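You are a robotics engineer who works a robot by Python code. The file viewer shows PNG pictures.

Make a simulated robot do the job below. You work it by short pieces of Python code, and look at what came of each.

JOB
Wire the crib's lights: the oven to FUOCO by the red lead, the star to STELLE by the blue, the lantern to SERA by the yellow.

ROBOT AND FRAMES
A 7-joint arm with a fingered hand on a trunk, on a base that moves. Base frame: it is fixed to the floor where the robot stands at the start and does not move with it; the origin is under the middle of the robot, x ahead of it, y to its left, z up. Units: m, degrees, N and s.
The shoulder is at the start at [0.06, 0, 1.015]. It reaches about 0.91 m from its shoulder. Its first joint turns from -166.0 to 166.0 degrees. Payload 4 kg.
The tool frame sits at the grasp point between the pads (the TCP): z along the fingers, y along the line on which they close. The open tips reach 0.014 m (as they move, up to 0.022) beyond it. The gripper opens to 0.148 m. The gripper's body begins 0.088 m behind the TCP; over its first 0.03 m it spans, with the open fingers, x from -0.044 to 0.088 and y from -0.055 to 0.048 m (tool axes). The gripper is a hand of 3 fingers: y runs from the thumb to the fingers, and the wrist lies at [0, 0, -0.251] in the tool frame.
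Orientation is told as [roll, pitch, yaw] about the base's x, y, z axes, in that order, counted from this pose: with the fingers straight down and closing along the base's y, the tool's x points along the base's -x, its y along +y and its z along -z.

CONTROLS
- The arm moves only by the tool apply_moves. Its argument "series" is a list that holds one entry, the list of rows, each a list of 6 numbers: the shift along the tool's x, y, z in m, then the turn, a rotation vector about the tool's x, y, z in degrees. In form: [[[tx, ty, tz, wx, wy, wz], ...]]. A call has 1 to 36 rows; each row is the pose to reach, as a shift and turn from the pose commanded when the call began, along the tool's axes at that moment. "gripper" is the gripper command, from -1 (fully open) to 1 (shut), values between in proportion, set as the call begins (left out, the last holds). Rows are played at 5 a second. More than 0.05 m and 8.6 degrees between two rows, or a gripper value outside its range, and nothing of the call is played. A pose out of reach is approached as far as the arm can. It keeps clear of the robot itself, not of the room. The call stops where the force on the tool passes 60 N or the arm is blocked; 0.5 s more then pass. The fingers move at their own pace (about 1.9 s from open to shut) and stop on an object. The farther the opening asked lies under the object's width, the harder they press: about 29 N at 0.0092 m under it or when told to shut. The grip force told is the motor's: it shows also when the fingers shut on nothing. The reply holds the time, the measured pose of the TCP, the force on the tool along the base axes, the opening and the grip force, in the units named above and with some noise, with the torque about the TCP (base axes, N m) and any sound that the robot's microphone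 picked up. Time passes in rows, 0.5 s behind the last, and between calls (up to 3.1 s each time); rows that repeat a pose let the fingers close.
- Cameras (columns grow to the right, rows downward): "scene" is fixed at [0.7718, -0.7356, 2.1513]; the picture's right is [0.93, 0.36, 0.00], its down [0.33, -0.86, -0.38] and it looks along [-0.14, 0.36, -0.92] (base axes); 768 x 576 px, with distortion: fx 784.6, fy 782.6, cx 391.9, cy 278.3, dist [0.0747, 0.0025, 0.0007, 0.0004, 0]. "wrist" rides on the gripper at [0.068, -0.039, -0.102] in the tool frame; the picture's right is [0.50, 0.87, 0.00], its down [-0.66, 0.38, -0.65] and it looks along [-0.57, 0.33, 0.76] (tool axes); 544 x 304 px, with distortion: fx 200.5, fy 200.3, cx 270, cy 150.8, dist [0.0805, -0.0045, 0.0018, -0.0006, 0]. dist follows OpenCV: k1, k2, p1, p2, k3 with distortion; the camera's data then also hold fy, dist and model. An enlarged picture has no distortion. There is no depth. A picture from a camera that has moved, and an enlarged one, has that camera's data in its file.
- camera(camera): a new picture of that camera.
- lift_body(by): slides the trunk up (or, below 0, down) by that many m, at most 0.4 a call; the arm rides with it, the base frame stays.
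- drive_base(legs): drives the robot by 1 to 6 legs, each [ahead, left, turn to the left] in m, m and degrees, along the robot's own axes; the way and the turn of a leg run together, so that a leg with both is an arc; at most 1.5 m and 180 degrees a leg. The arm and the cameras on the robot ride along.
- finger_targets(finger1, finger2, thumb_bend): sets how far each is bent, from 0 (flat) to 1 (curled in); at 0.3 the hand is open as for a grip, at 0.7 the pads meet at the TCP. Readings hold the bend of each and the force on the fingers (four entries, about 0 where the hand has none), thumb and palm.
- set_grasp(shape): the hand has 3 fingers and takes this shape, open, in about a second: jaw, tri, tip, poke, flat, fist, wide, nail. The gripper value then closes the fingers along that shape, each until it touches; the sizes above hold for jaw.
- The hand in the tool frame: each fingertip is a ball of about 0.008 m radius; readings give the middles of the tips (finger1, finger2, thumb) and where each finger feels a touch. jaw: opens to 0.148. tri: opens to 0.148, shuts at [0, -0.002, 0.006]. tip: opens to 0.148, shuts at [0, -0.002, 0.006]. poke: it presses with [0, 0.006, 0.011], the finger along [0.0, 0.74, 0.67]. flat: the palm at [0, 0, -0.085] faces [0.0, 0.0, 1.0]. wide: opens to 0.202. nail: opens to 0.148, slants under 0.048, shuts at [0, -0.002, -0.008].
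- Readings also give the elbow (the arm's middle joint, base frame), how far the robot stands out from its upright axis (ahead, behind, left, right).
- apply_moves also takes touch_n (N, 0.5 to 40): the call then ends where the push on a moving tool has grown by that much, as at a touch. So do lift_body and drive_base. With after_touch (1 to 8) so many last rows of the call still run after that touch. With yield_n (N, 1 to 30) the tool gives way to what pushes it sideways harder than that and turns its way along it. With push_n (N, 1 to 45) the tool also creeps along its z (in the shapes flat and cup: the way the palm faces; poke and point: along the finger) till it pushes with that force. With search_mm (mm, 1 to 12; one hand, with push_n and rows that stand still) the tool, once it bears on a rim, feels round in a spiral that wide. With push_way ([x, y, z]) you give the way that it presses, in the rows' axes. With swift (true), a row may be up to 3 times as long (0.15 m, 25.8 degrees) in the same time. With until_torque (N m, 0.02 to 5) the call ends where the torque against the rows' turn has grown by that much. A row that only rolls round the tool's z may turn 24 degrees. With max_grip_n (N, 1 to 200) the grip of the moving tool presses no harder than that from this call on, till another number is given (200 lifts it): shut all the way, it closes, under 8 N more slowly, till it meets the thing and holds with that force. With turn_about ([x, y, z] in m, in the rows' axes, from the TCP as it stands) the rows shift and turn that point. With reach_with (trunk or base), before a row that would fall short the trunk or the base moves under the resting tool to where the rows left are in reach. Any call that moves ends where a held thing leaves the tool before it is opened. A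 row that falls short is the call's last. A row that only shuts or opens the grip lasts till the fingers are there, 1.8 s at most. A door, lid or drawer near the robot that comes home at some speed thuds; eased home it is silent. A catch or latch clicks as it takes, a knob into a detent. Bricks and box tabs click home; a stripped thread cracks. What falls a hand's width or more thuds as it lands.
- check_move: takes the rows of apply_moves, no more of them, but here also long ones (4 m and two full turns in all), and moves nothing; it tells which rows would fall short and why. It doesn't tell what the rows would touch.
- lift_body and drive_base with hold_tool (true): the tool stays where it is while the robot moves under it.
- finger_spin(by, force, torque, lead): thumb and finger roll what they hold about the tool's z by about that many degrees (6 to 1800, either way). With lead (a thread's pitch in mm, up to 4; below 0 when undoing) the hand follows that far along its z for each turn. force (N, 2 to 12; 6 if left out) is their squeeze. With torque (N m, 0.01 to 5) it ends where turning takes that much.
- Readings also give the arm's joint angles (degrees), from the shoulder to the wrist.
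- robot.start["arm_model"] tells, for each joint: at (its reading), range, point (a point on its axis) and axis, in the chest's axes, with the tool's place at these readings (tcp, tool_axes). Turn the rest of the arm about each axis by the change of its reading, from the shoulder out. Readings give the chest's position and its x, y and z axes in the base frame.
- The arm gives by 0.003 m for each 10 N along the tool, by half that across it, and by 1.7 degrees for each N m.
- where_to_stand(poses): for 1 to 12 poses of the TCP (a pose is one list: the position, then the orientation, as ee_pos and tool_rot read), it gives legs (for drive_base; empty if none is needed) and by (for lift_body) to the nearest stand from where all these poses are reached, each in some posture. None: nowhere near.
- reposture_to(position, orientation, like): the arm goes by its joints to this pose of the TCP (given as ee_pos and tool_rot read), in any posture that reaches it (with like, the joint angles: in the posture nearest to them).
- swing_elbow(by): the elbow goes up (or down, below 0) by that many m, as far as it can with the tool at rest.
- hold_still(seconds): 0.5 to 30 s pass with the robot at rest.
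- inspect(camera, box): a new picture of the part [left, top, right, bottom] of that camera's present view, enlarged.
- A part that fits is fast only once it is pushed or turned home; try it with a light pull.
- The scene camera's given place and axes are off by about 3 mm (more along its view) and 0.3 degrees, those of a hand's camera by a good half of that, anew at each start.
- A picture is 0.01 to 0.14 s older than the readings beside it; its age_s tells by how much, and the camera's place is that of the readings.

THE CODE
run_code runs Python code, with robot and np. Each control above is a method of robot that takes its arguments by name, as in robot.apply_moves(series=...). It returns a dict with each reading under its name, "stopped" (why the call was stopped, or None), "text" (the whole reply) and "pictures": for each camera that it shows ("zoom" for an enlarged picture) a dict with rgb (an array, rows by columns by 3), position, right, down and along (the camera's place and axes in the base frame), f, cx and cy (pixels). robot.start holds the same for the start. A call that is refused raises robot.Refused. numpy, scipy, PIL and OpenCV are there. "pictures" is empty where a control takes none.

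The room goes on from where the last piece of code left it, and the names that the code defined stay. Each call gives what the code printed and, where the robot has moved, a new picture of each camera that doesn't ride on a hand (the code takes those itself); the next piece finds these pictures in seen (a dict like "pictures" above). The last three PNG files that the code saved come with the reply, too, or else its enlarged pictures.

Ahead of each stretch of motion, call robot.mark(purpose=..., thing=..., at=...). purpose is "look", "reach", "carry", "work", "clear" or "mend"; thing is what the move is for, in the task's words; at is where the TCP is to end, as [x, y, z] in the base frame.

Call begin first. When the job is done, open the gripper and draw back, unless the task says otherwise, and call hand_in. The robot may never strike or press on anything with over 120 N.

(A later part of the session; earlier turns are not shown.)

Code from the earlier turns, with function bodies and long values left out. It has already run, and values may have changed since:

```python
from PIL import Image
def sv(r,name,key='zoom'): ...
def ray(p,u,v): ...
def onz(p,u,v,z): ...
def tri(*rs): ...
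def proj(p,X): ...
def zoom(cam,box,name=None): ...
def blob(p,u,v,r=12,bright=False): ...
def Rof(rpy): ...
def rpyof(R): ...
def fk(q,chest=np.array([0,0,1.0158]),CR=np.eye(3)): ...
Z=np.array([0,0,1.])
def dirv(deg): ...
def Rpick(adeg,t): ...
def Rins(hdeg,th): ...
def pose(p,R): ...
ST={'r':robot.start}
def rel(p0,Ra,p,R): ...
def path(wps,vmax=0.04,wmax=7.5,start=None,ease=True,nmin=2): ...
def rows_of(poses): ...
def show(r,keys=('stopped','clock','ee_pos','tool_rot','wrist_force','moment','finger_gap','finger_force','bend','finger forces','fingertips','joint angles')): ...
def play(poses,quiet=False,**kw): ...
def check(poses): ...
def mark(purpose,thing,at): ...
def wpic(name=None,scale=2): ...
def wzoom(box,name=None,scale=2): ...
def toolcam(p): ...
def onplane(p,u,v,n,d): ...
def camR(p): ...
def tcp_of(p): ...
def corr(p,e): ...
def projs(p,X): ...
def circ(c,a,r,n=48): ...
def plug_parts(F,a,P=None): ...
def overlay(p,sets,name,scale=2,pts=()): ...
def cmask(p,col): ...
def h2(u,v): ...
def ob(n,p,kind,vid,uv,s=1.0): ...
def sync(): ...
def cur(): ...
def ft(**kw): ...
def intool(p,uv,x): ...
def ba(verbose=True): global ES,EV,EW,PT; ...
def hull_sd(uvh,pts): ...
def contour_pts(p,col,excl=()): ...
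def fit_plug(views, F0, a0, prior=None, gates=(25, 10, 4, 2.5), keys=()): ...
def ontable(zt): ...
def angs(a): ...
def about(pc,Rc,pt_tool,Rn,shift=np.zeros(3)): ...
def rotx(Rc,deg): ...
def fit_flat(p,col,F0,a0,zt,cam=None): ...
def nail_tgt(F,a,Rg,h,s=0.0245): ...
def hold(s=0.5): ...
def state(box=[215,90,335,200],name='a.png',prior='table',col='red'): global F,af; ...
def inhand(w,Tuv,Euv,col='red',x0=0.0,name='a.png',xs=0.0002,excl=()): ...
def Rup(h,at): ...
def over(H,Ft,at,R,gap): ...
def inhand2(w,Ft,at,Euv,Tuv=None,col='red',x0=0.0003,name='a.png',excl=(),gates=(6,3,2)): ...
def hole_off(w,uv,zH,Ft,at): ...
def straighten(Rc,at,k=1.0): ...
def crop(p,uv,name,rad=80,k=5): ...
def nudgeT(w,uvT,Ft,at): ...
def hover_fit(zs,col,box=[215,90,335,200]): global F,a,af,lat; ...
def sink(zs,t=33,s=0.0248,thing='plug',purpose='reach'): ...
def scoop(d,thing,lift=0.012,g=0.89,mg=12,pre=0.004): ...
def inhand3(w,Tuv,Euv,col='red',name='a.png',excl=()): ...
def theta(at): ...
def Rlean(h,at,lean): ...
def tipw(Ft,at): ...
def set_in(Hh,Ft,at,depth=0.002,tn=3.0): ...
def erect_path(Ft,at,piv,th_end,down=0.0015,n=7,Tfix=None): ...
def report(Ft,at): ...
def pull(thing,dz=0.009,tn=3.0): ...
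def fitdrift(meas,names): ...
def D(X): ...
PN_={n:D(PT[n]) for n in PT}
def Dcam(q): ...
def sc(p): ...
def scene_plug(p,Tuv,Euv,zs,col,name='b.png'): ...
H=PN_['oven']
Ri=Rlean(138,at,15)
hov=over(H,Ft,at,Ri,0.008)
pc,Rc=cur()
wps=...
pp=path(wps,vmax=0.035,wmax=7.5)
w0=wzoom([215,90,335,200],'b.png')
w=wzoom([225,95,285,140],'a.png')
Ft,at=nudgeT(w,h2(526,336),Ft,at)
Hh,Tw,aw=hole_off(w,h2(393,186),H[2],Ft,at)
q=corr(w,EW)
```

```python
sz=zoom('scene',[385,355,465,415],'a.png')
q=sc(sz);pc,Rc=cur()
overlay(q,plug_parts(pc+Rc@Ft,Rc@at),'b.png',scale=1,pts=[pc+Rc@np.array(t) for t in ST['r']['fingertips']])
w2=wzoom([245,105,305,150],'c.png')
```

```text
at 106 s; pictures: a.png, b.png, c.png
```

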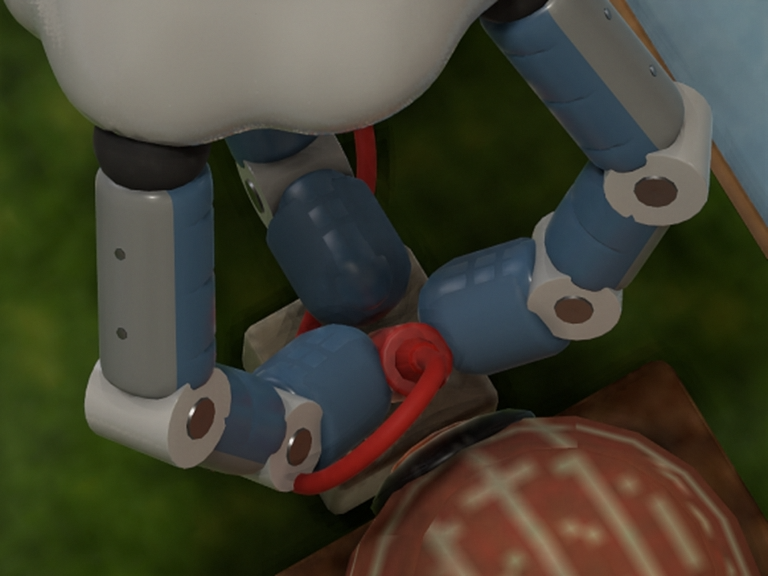

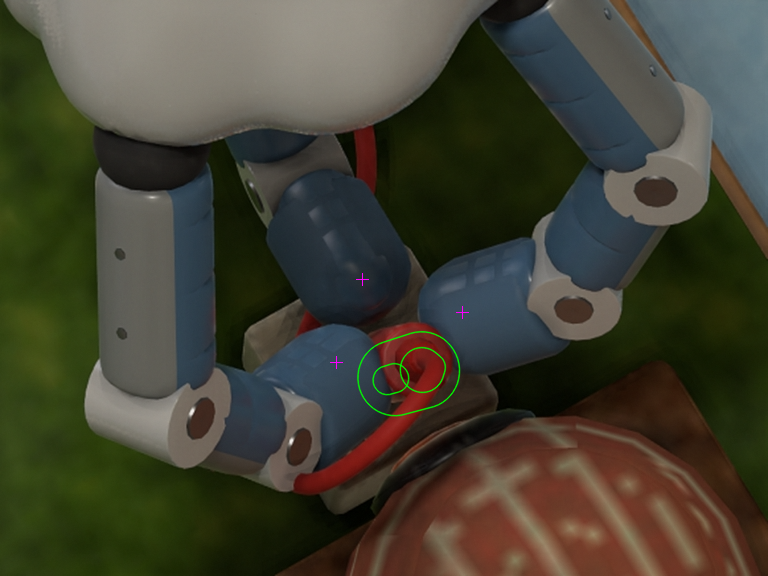

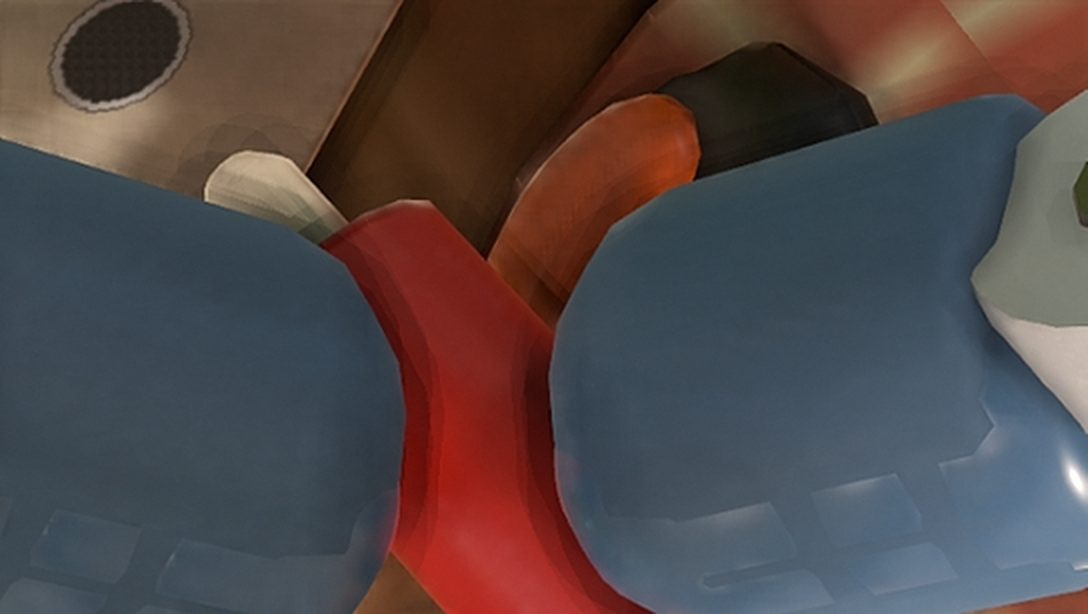

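```python
q=sc(sz);pc,Rc=cur()
print('hole wrist->scene',projs(q,Hh),'map->scene',projs(q,H))
for s in (0.027,0.0358): print(s,projs(q,pc+Rc@(Ft-s*at)))
cam=corr(w,EW)['position'];Bw=pc+Rc@(Ft-0.027*at);d=(cam-Bw)/np.linalg.norm(cam-Bw)
print('per mm toward wrist cam: plug',projs(q,Bw+0.001*d)-projs(q,Bw));dh=(cam-Hh)/np.linalg.norm(cam-Hh);print('hole',projs(q,Hh+0.001*dh)-projs(q,Hh),d,dh)
s2=zoom('scene',[405,380,445,410]);Image.fromarray(s2['rgb']).save('a.png')
q2=sc(s2);overlay(q2,[np.array([H+0.0165*(i*dirv(50.6)+j*dirv(140.6)) for i in(-1,1) for j in(-1,1)])]+list(plug_parts(pc+Rc@Ft,Rc@at)),'b.png',scale=1)
```

```text
hole wrist->scene [[379.742  367.2795]] map->scene [[370.5646 363.2803]]
0.027 [[421.6991 369.5049]]
0.0358 [[430.9461 366.7869]]
per mm toward wrist cam: plug [[ 0.8522 -5.7368]]
hole [[ 1.0205 -4.943 ]] [-0.1861  0.8908  0.4145] [-0.1044  0.7354  0.6696]
at 106 s; pictures: a.png, b.png
```

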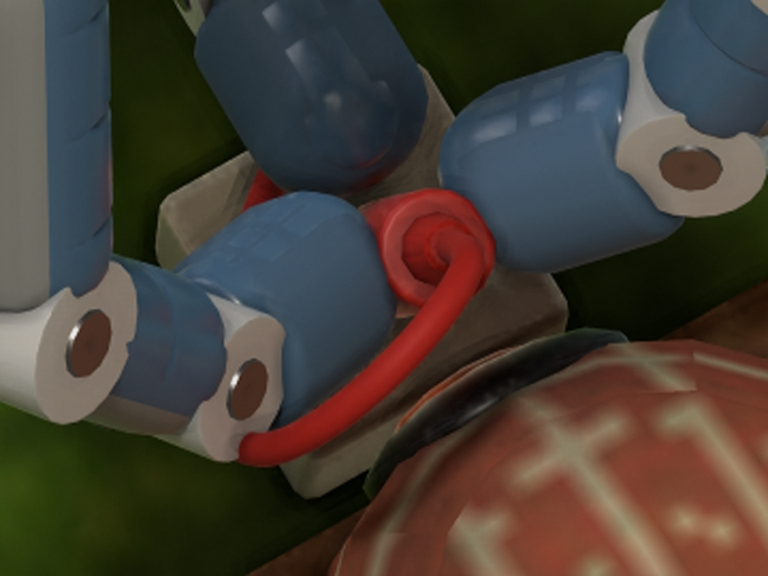

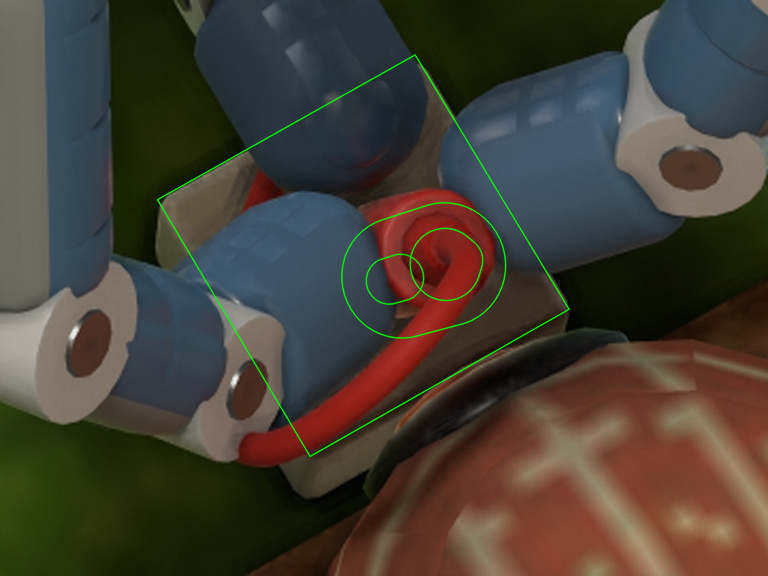

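```python
pp=set_in(Hh+np.array([-0.0002,-0.0005,0]),Ft,at,depth=0.0012)
print([np.round(p[0]-cur()[0],4) for p in pp])
mark('carry','red lead: pin into the oven socket',pp[-1][0])
r=play(pp,touch_n=3)
sync();w0=wzoom([215,90,335,200],'b.png');w=wzoom([225,95,285,140],'a.png');print(cur()[0])
```

```text
[array([-0.0025,  0.0035, -0.0046]), array([-0.0025,  0.0035, -0.0061]), array([-0.0025,  0.0035, -0.0076]), array([-0.0025,  0.0035, -0.0091]), array([-0.0025,  0.0035, -0.0103])]
{'stopped': 'stopped in row 1: the held thing left the tool; the commanded pose is now the measured one', 'clock': 106.6, 'ee_pos': [0.7097, -0.4057, 0.8683], 'tool_rot': [31.9, -0.1, -132.0], 'wrist_force': [-0.2, -0.5, -0.9], 'moment': [0.0, 0.03, 0.01], 'finger_gap': 0.0095, 'finger_force': 0.0, 'bend': [0.72, 0.72, 0.61], 'finger forces': [4.3, 4.1, 0.0, 0.0, 0.0, 0.0], 'fingertips': [[0.0112, 0.0076, -0.0069], [-0.0121, 0.0072, -0.0071], [-0.0006, -0.0123, -0.0082]], 'joint angles': [62.1, 34.0, 24.7, 103.0, -43.5, 17.4, 35.4]}
['touch: [[0.0062, 0.0081, -0.002], [-0.0051, 0.0085, -0.0028], -]', "joints allow a turn about the tool's z of: [230.0, -230.0]", 'stopped in row 1: the held thing left the tool; the commanded pose is now the measured one']
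[ 0.7096 -0.4073  0.8668]
at 108 s; pictures: scene, b.png, a.png
```

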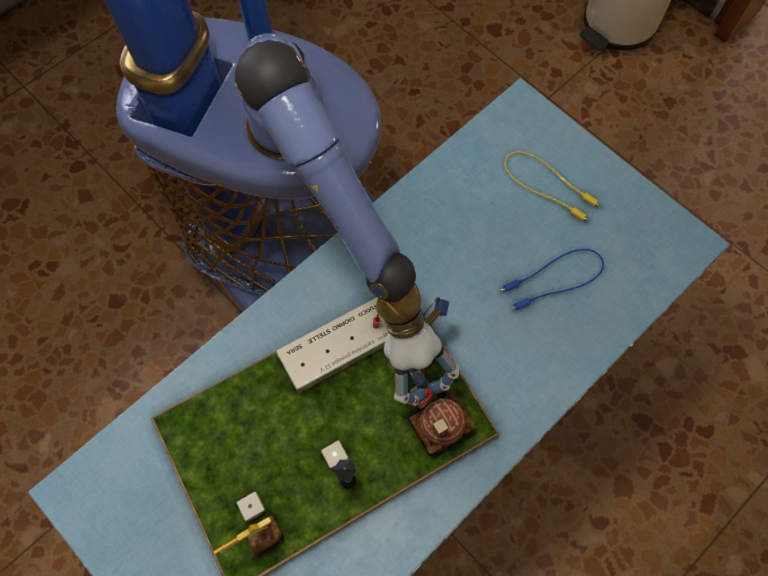

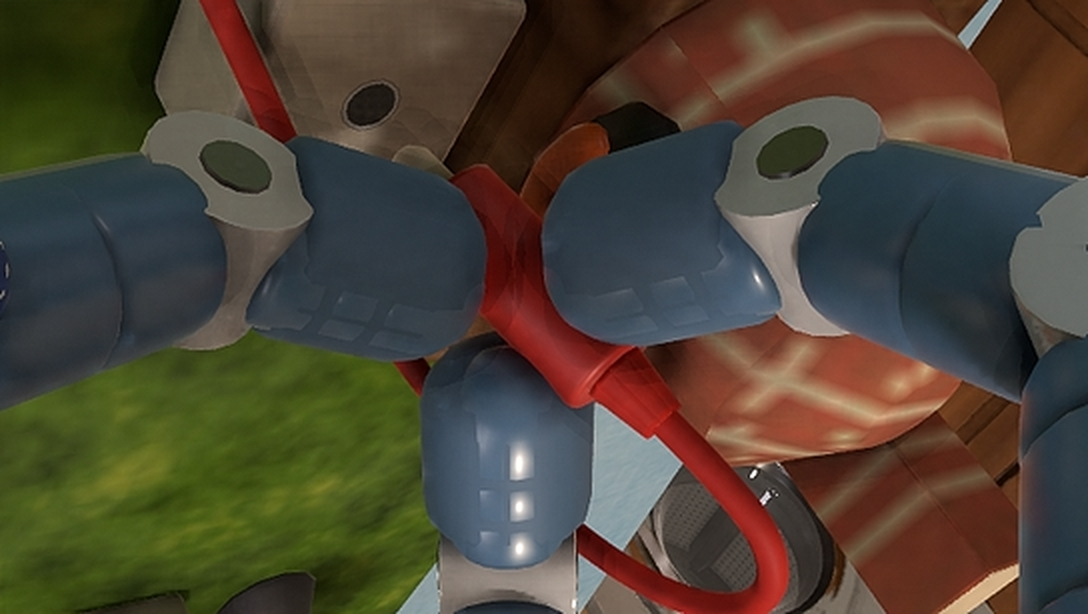

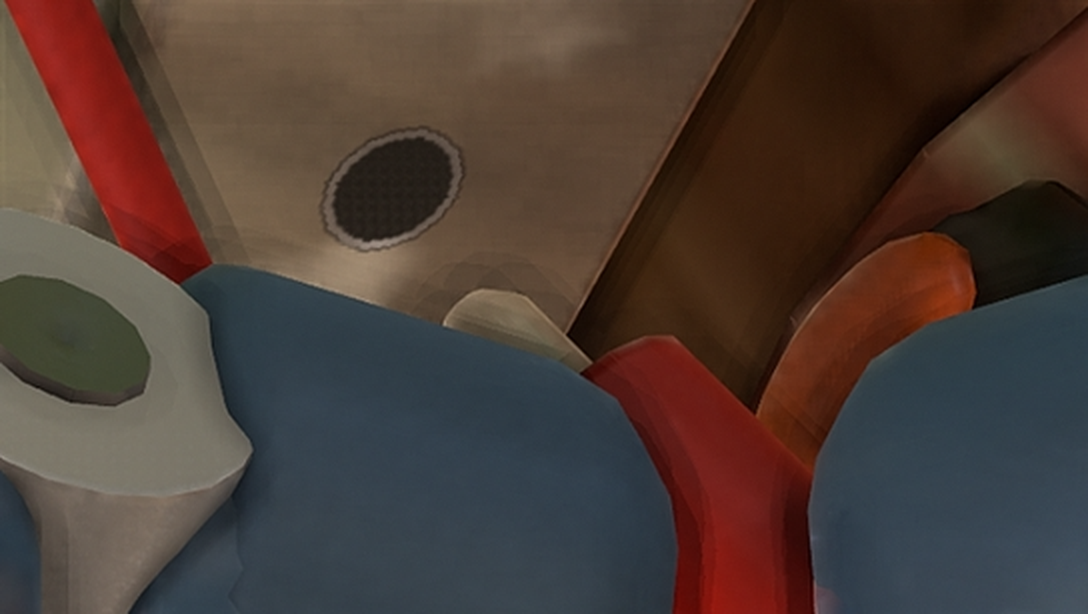

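```python
Ft,at=inhand3(w0,h2(414,171),h2(662,419),'red',name='b.png')
Ft,at=nudgeT(w,h2(492,341),Ft,at);print(Ft,at,theta(at))
overlay(corr(toolcam(w),EW),plug_parts(Ft,at),'a.png')
Hh,Tw,aw=hole_off(w,h2(393,189),H[2]-0.0008,Ft,at)
pp=set_in(Hh+np.array([-0.0001,-0.0002,0]),Ft,at,depth=0.0012)
print([np.round(p[0]-cur()[0],4) for p in pp])
```

```text
keys [-0.0003 -0.0131  0.0148] [-0.0003  0.0199 -0.0107] 0.041689675646762674 theta 52.23144274071098
fit [-0.0007 -0.0071  0.0114] [-0.0201 -0.7645  0.6443] [(110, 0.86)] theta 49.87701234860839 side -1.1545064061570498
  s 0.0204 x 0.0065 n 0.0004
  s 0.021 x -0.0048 n 0.0008
[-0.0007 -0.0075  0.0115] [-0.0206 -0.7682  0.6399] 50.20315234362891
hole [ 0.7067 -0.4042  0.836 ] tip [ 0.7065 -0.4057  0.8436] d [ 0.0002  0.0014 -0.0077] axis [-0.2485  0.1945 -0.9489] tilt 18.39524681575786
[array([-0.0005,  0.0017, -0.0028]), array([-0.0005,  0.0017, -0.0055]), array([-0.0005,  0.0017, -0.007 ]), array([-0.0005,  0.0017, -0.0085]), array([-0.0005,  0.0017, -0.01  ]), array([-0.0005,  0.0017, -0.0112])]
at 108 s; pictures: b.png, a.png
```

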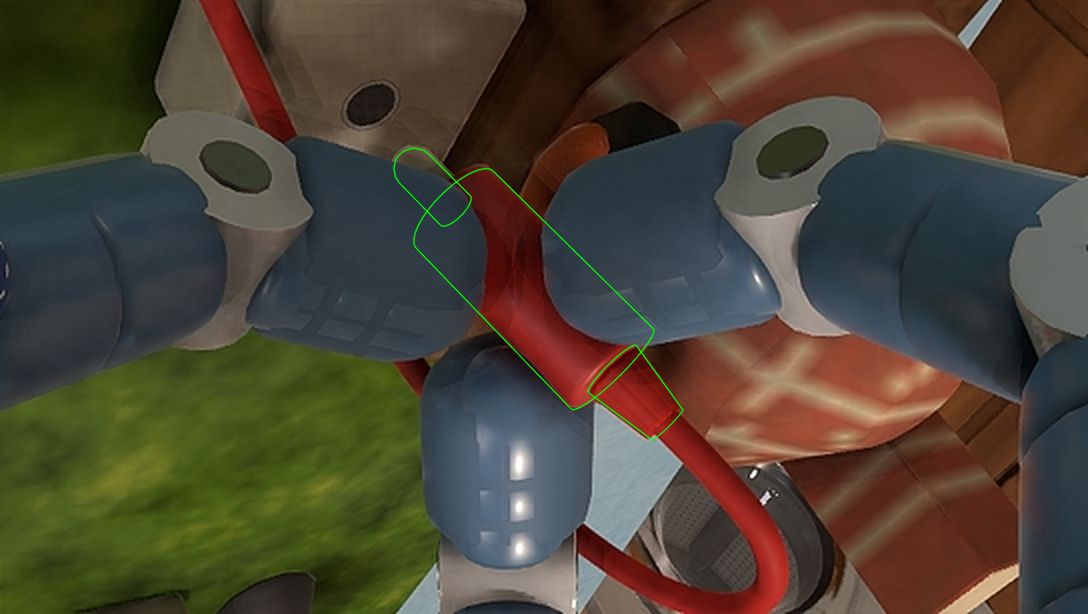

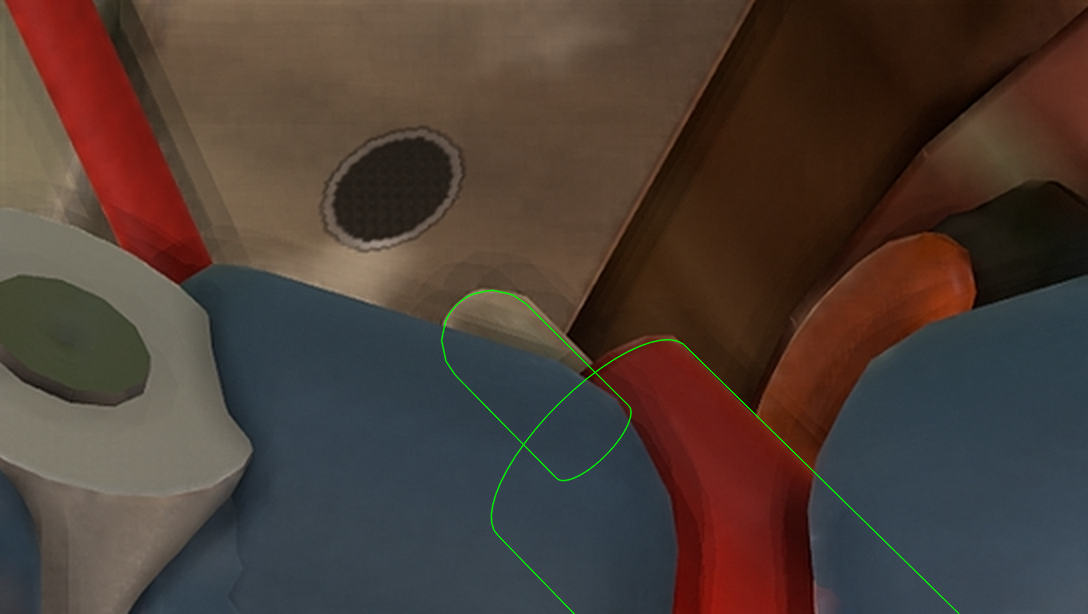

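```python
mark('carry','red lead: pin into the oven socket',pp[-1][0])
r=play(pp,touch_n=3)
sync();w0=wzoom([215,90,335,200],'b.png');w=wzoom([225,95,285,140],'a.png');print(cur()[0])
```

```text
{'stopped': "stopped in row 6: the force on the tool changed by as much as was asked; the commanded pose now lies on the row's line, as far along as the tool got", 'clock': 109.8, 'ee_pos': [0.7077, -0.404, 0.859], 'tool_rot': [31.9, -0.1, -132.0], 'wrist_force': [1.0, -0.2, 0.7], 'moment': [-0.04, 0.01, -0.01], 'finger_gap': 0.0088, 'finger_force': 0.1, 'bend': [0.72, 0.72, 0.61], 'finger forces': [11.3, 11.6, 0.0, 0.0, 0.0, 0.1], 'fingertips': [[0.0112, 0.0076, -0.0069], [-0.0113, 0.0056, -0.0079], [-0.0006, -0.0123, -0.0082]], 'joint angles': [60.4, 34.5, 22.5, 103.7, -44.4, 15.6, 36.9]}
['touch: [[0.0055, 0.0078, -0.0024], [-0.0056, 0.0085, -0.0032], -]', "joints allow a turn about the tool's z of: [230.0, -230.0]", "stopped in row 6: the force on the tool changed by as much as was asked; the commanded pose now lies on the row's line, as far along as the tool got"]
[ 0.7072 -0.406   0.8559]
at 110 s; pictures: scene, b.png, a.png
```

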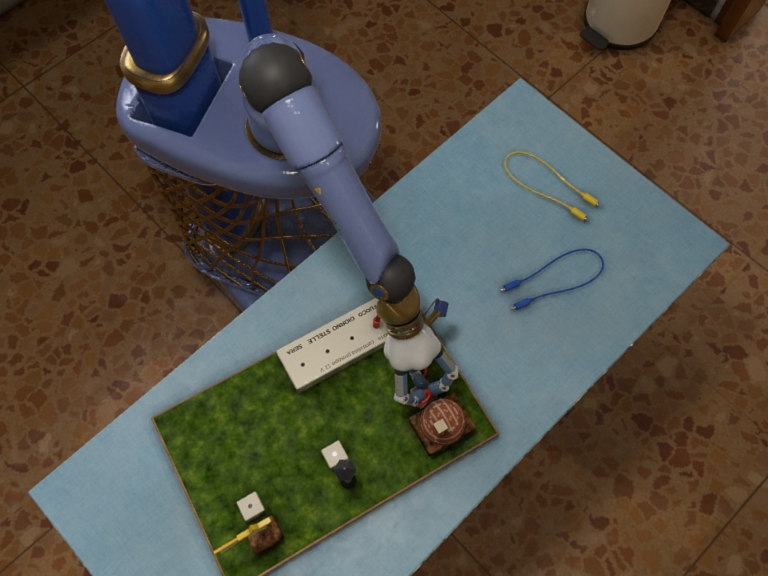

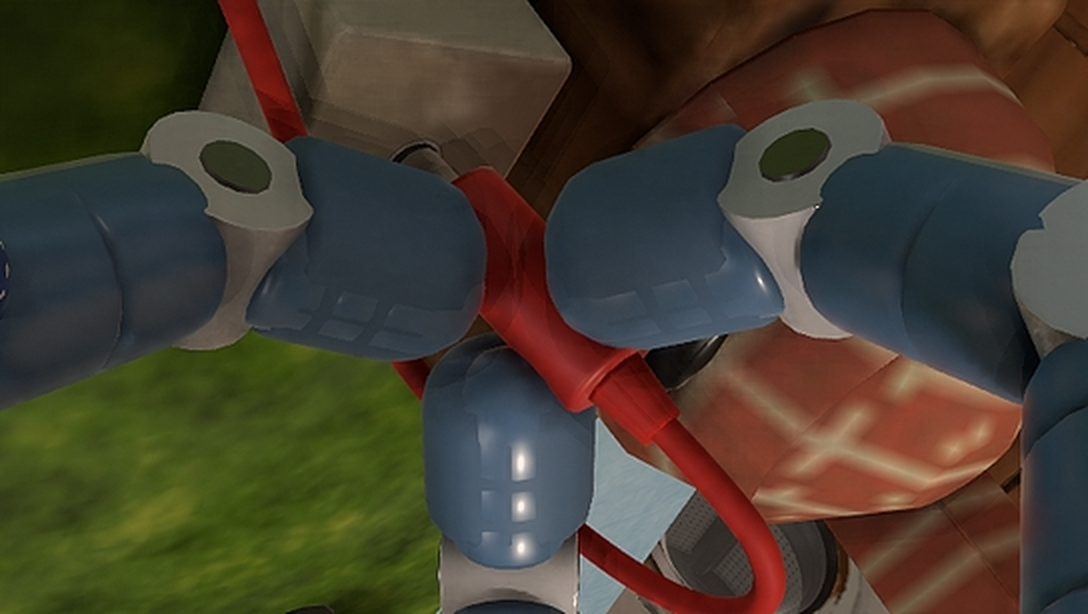

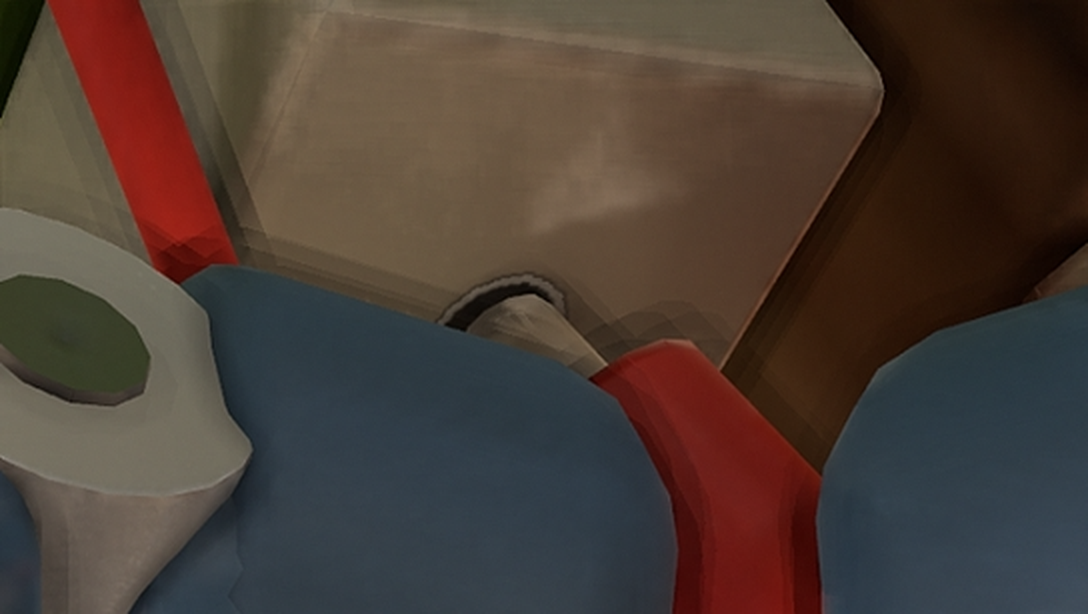

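```python
Ft,at=inhand3(w0,h2(421,172),h2(660,427),'red',name='b.png')
Ft,at=nudgeT(w,h2(510,344),Ft,at);print(Ft,at,theta(at))
overlay(corr(toolcam(w),EW),plug_parts(Ft,at),'a.png')
report(Ft,at)
piv=Ft-0.021*at;print(piv)
pp,Ft2,at2=erect_path(Ft,at,piv,27,down=0.001,n=6)
for p,R_ in pp:print(np.round(p-cur()[0],4),rpyof(R_))
check(pp)
```

```text
keys [-0.     -0.0123  0.0149] [-0.      0.0192 -0.0125] 0.04175597869810503 theta 48.968984180037246
fit [-0.0008 -0.0064  0.0115] [-0.0365 -0.7254  0.6873] [(111, 0.81)] theta 46.543635935734855 side -2.091185058828911
  s 0.0201 x 0.0055 n 0.0003
  s 0.0208 x -0.0056 n 0.0004
[-0.0007 -0.0068  0.0117] [-0.0312 -0.7284  0.6844] 46.786120308917475
F [ 0.7071 -0.4068  0.8423] T [ 0.7055 -0.4057  0.8351] axis [-0.2106  0.1499 -0.966 ]
touch [(0.0205, 0.0055, 0.0003), (0.0212, -0.0056, 0.0004), None]
tip [(0.0236, 0.0111, 0.0037), (0.0221, -0.0113, 0.0058), (0.0096, -0.0002, 0.0183)]
[-0.      0.0085 -0.0027]
[-0.0007  0.0005  0.0002] [  31.3308    0.2901 -132.0179]
[-0.0019  0.0015  0.0004] [  30.3884    0.6196 -131.9952]
[-0.0031  0.0024  0.0005] [  29.4464    0.9475 -131.956 ]
[-0.0043  0.0033  0.0005] [  28.5049    1.2731 -131.9005]
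[-0.0056  0.0042  0.0005] [  27.5641    1.5955 -131.8288]
[-0.0063  0.0048  0.0005] [  27.        1.7871 -131.7781]
every row is in reach
fingertips at the last pose, as now bent (base frame): [[0.713, -0.393, 0.868], [0.696, -0.41, 0.867], [0.692, -0.39, 0.86]]
at 110 s; pictures: scene, b.png, a.png
```

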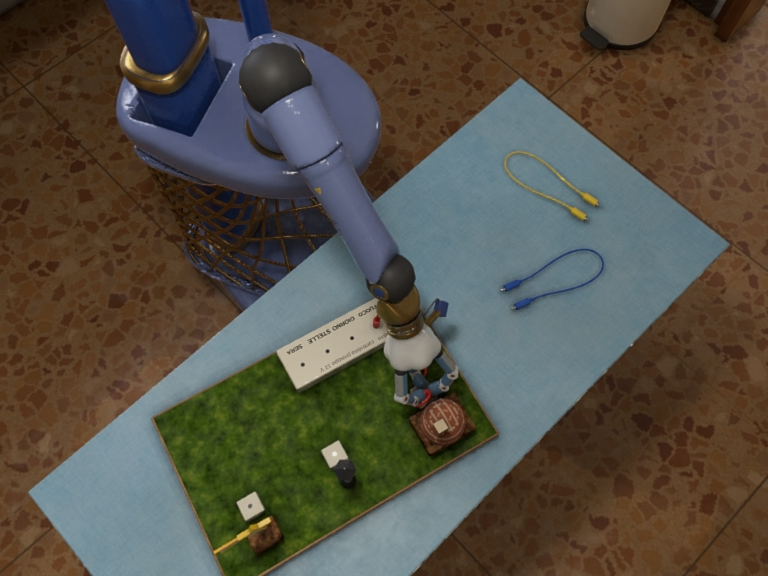

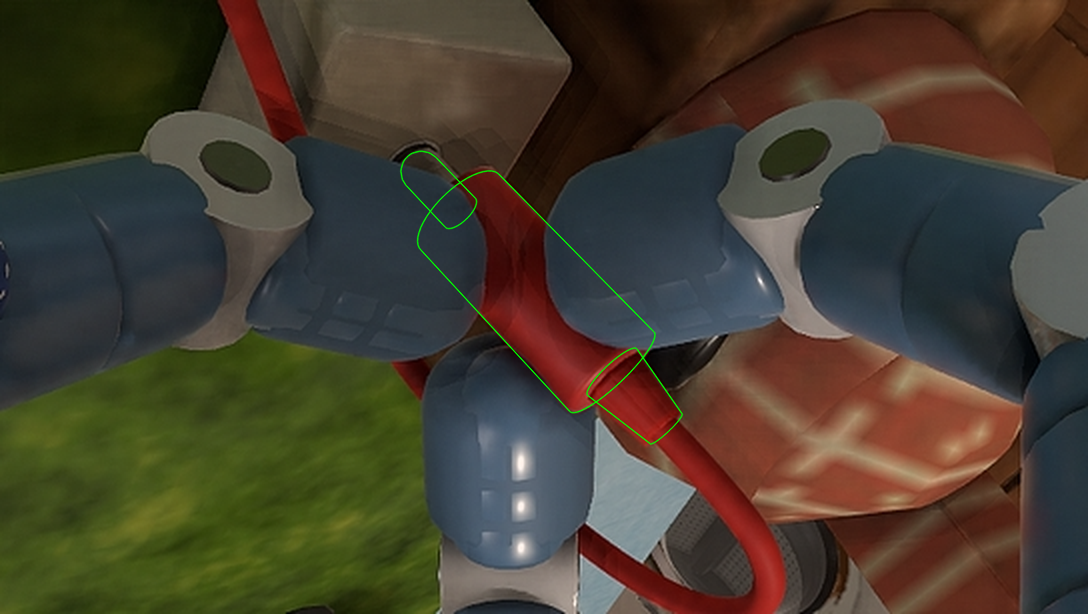

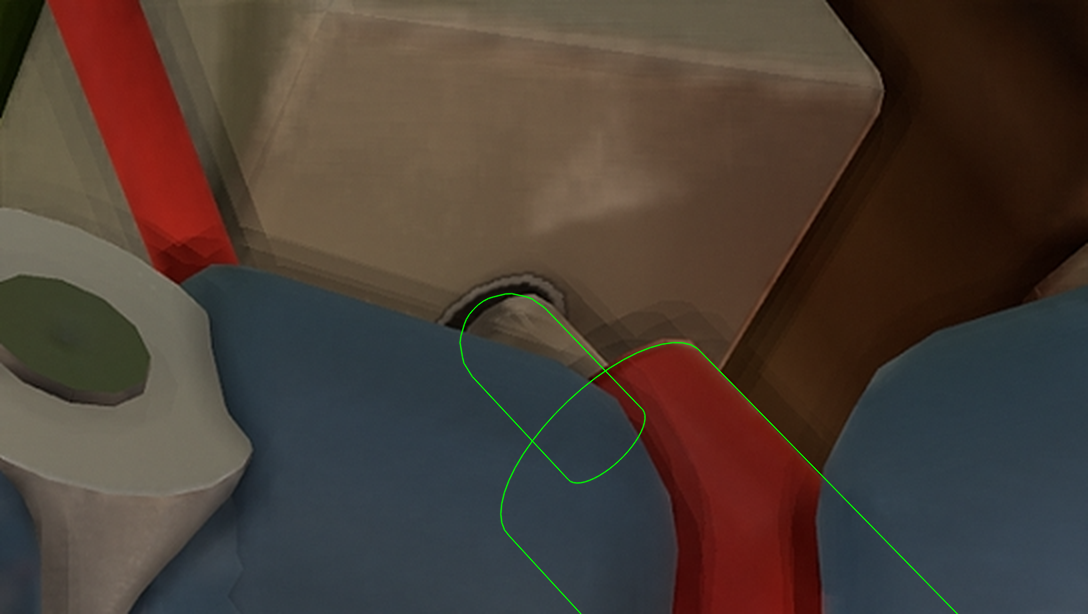

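```python
atb=at.copy();atb[0]=-0.015;atb/=np.linalg.norm(atb);Ftb=(Ft+0.0075*at)-0.0075*atb
pp,Ft2,at2=erect_path(Ftb,atb,Ftb-0.021*atb,29,down=0.001,n=5)
mark('work','red lead: stand the plug upright in the oven socket',pp[-1][0])
r=play(pp,gripper=0.96,max_grip_n=13)
sync();w0=wzoom([215,90,335,200],'b.png');w=wzoom([225,95,285,140],'a.png');print(cur()[0])
overlay(corr(toolcam(w0),EW),plug_parts(Ft2,at2),'c.png')
```

```text
{'stopped': None, 'clock': 111.3, 'ee_pos': [0.7034, -0.3998, 0.8587], 'tool_rot': [29.3, 0.9, -132.1], 'wrist_force': [1.3, -1.8, 3.5], 'moment': [-0.01, -0.05, 0.01], 'finger_gap': 0.0052, 'finger_force': 8.9, 'bend': [0.72, 0.72, 0.88], 'finger forces': [10.3, 10.5, 0.0, 0.0, 3.2, 0.0], 'fingertips': [[0.0124, 0.0051, -0.0074], [-0.0113, 0.004, -0.0067], [-0.0007, -0.0056, -0.0111]], 'joint angles': [64.3, 35.1, 27.2, 102.9, -41.3, 19.5, 32.9]}
['touch: [[0.0056, 0.0061, -0.0013], [-0.006, 0.0056, -0.0023], [-0.0016, -0.0003, -0.0039]]', "joints allow a turn about the tool's z of: [230.0, -230.0]"]
[ 0.7023 -0.4001  0.8577]
at 111 s; pictures: scene, b.png, a.png, c.png
```

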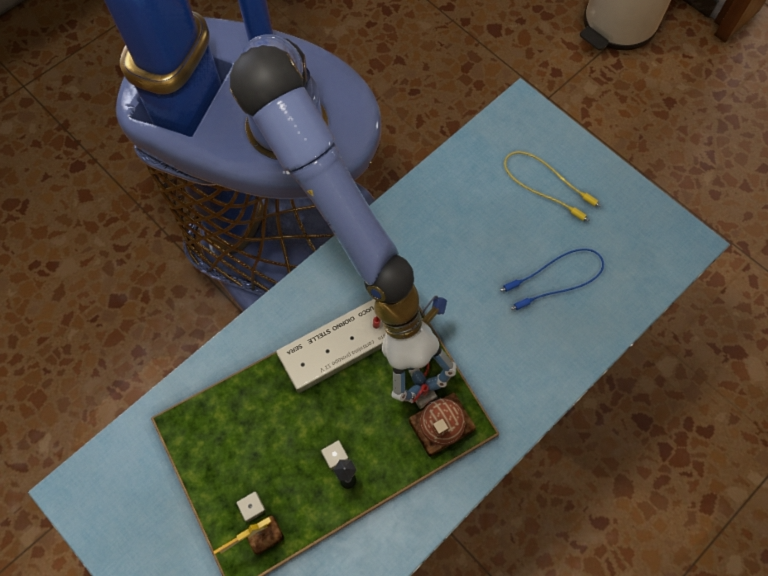

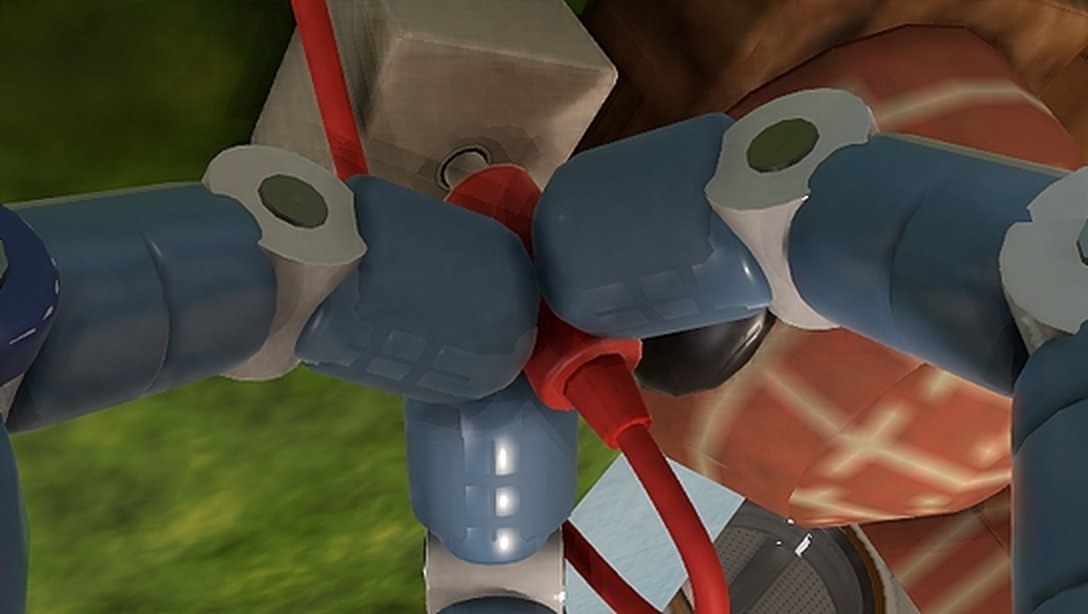

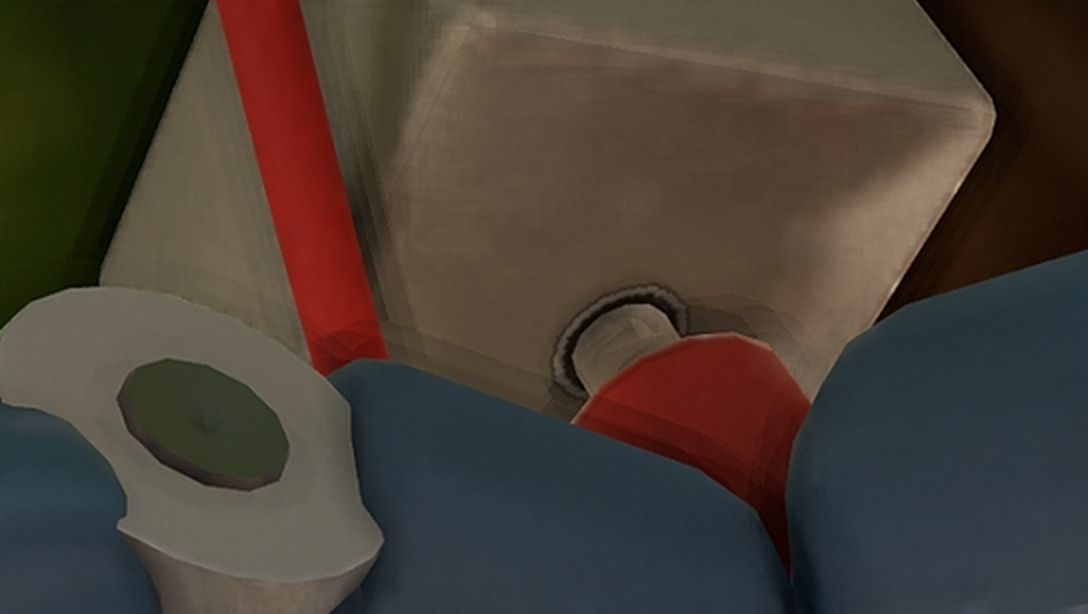

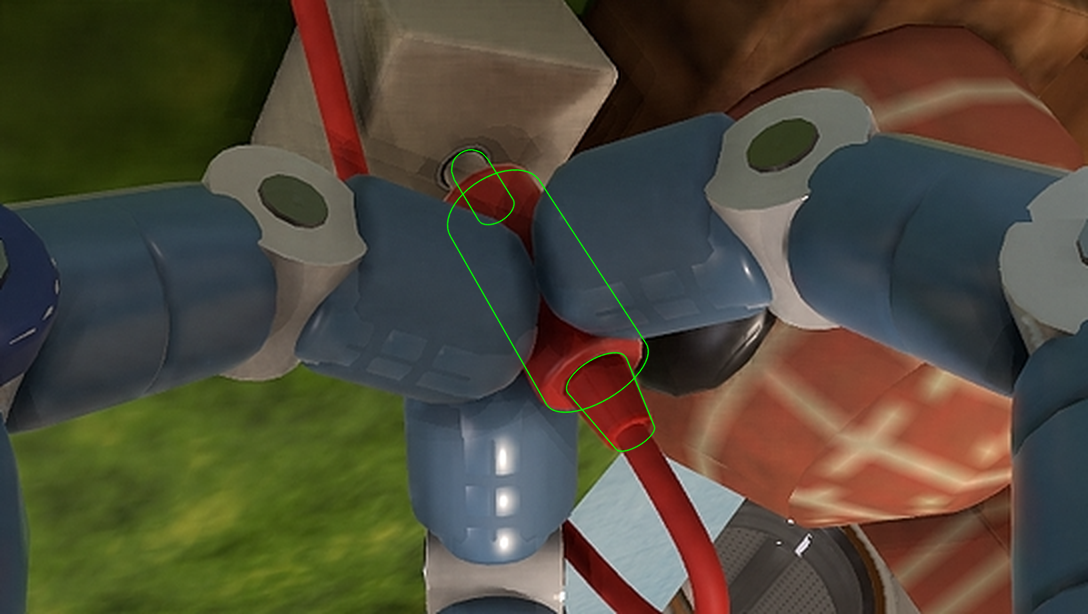

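```python
Ft,at=Ft2,at2
def press(thing,depth=0.018,tn=17,step=0.002):
    pc,Rc=cur()
    pp=[(pc-Z*z,Rc) for z in np.arange(step,depth+1e-5,step)]
    mark('work',thing+': press home',pc-Z*0.008)
    r=play(pp,touch_n=tn);sync();print('went',cur()[0]-pc);return r
r=press('red lead: plug in the oven socket')
w0=wzoom([215,90,335,200],'b.png');w=wzoom([225,95,285,140],'a.png')
```

```text
{'stopped': None, 'clock': 113.6, 'ee_pos': [0.7037, -0.399, 0.844], 'tool_rot': [29.3, 0.9, -132.1], 'wrist_force': [1.0, -0.9, 8.6], 'moment': [-0.07, -0.03, -0.03], 'finger_gap': 0.0054, 'finger_force': 6.9, 'bend': [0.72, 0.72, 0.88], 'finger forces': [9.7, 11.1, 0.0, 0.0, 3.4, 0.0], 'fingertips': [[0.0124, 0.0051, -0.0074], [-0.0128, 0.0059, -0.0064], [-0.0003, -0.0044, -0.0123]], 'joint angles': [62.2, 36.3, 24.4, 103.3, -42.6, 17.2, 34.6]}
['touch: [[0.0057, 0.0065, -0.0002], [-0.0057, 0.0073, -0.0001], [-0.0002, 0.0001, -0.0055]]', "joints allow a turn about the tool's z of: [230.0, -230.0]"]
went [-0.0001 -0.0019 -0.0157]
at 114 s; pictures: scene, b.png, a.png
```

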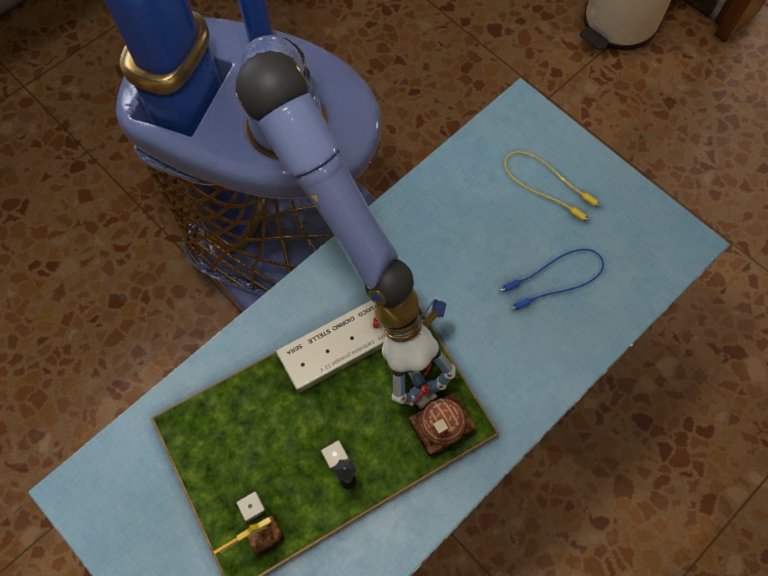

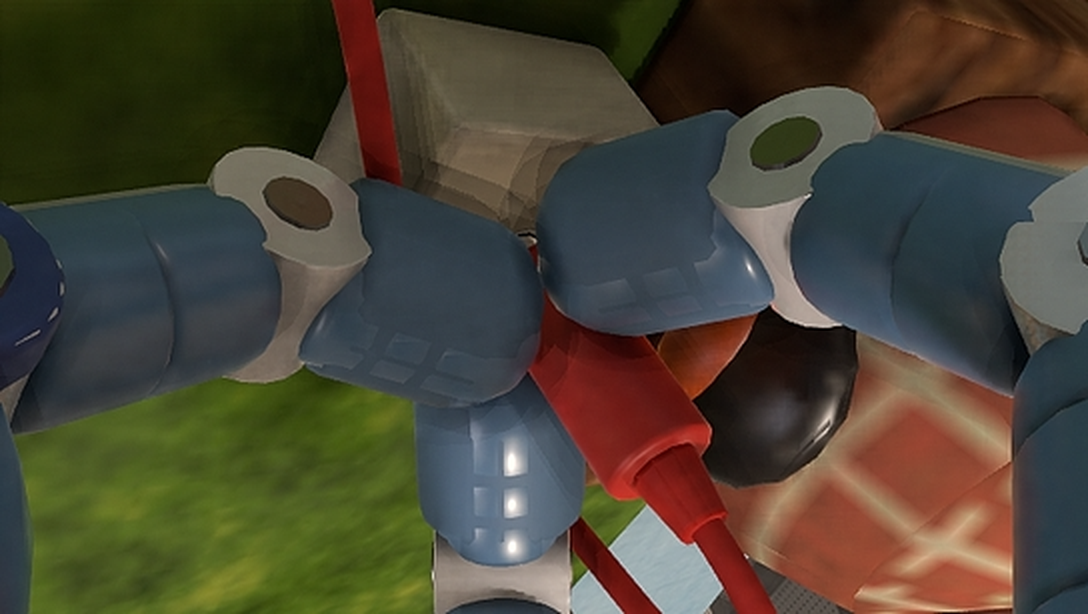

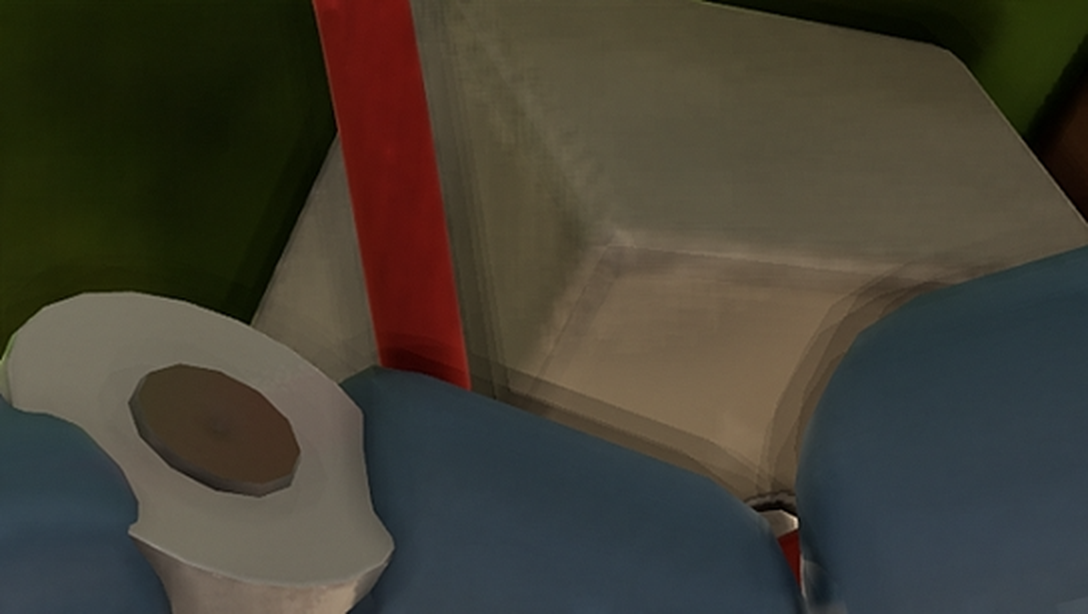

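```python
Ft_b,at_b=Ft.copy(),at.copy()
Ft,at=inhand2(w0,Ft-0.0135*at,at,h2(708,528),col='red',x0=0.0,name='a.png',gates=(8,4,2.5))
report(Ft,at)
sz=zoom('scene',[395,370,455,415],'b.png')
wpic('c.png');
```

```text
fit [0.0002 0.0033 0.0036] [ 0.0048 -0.5788  0.8155] [(154, 1.03)] theta 35.366266164537855 side 0.2732638638638671
F [ 0.7058 -0.4049  0.8404] T [ 0.7053 -0.4043  0.833 ] axis [-0.0625  0.0861 -0.9943]
touch [(0.0049, 0.0056, -0.0004), (0.0054, -0.0058, -0.0011), (0.0056, -0.0003, 0.0079)]
tip [(0.01, 0.0123, 0.0049), (0.0097, -0.0129, 0.0037), (0.0085, -0.0004, 0.0155)]
at 114 s; pictures: a.png, b.png, c.png
```

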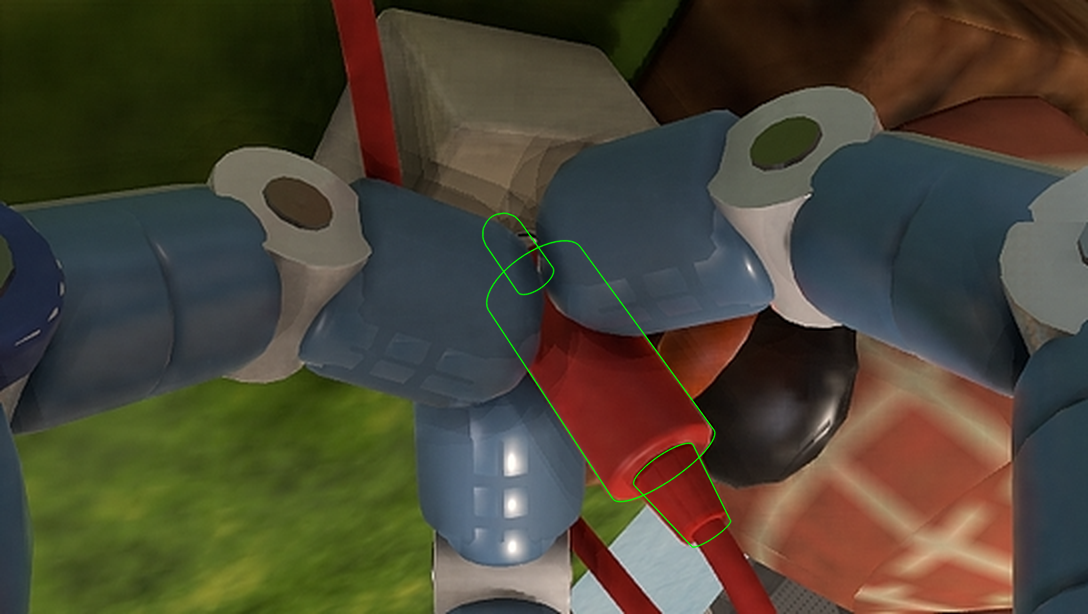

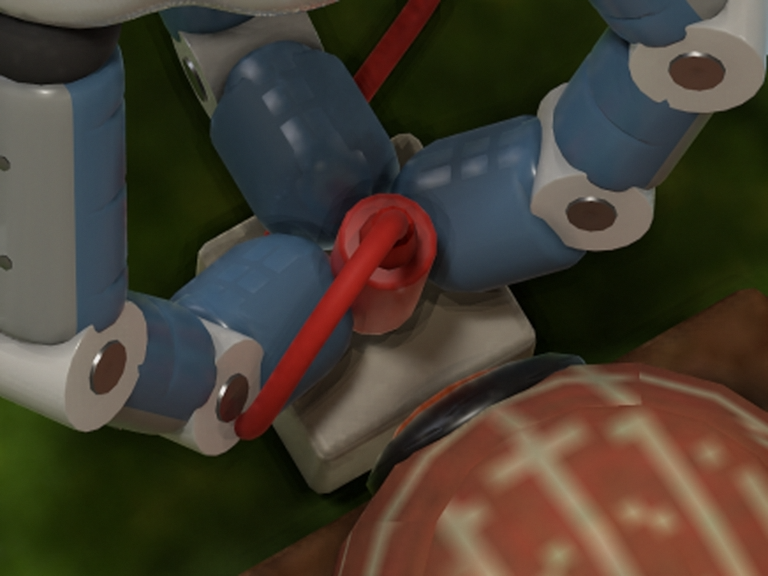

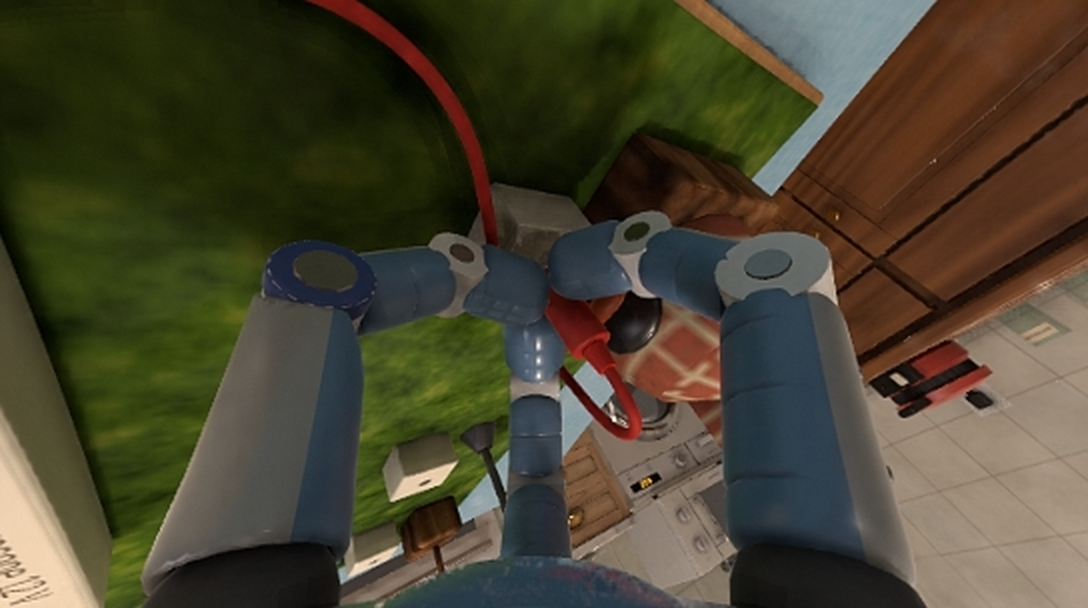

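```python
pc,Rc=cur()
mark('mend','red lead: grip the plug harder',pc)
r=play([(pc+Z*0.002,Rc),(pc+Z*0.0028,Rc)],gripper=0.915)
sync();pc,Rc=cur()
r=play([(pc,Rc)],gripper=1.0,max_grip_n=24)
sync();w0=wzoom([215,90,335,200],'a.png');print(cur()[0])
```

```text
{'stopped': None, 'clock': 114.5, 'ee_pos': [0.7032, -0.3985, 0.844], 'tool_rot': [29.3, 0.8, -132.1], 'wrist_force': [0.0, -3.3, 4.4], 'moment': [0.01, 0.02, 0.01], 'finger_gap': 0.0066, 'finger_force': 0.1, 'bend': [0.72, 0.71, 0.63], 'finger forces': [3.1, 5.1, 0.0, 0.0, 0.0, 0.0], 'fingertips': [[0.0133, 0.0059, -0.0064], [-0.0128, 0.0059, -0.0064], [0.0001, -0.009, -0.0094]], 'joint angles': [62.4, 36.2, 24.7, 103.3, -42.4, 17.5, 34.4]}
['touch: [[0.0057, 0.0071, -0.0029], [-0.0061, 0.0076, -0.0004], -]', "joints allow a turn about the tool's z of: [230.0, -230.0]"]
{'stopped': None, 'clock': 115.2, 'ee_pos': [0.7024, -0.397, 0.8431], 'tool_rot': [29.2, 0.8, -132.1], 'wrist_force': [-4.0, 2.4, 3.0], 'moment': [0.01, -0.04, -0.03], 'finger_gap': 0.0014, 'finger_force': 3.9, 'bend': [0.71, 0.71, 0.65], 'finger forces': [1.8, 2.6, 0.0, 0.0, 2.9, 0.1], 'fingertips': [[0.0133, 0.0065, -0.0064], [-0.0119, 0.0068, -0.0062], [0.0001, -0.0052, -0.0088]], 'joint angles': [62.4, 36.2, 24.7, 103.6, -42.4, 17.5, 34.4]}
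['mean force: [-0.98, -0.65, 3.52]', 'touch: [[0.0065, 0.0078, -0.002], [-0.0068, 0.0087, -0.001], [-0.0007, 0.0006, -0.0006]]', "joints allow a turn about the tool's z of: [230.0, -230.0]"]
[ 0.6999 -0.3982  0.8415]
at 115 s; pictures: scene, a.png
```

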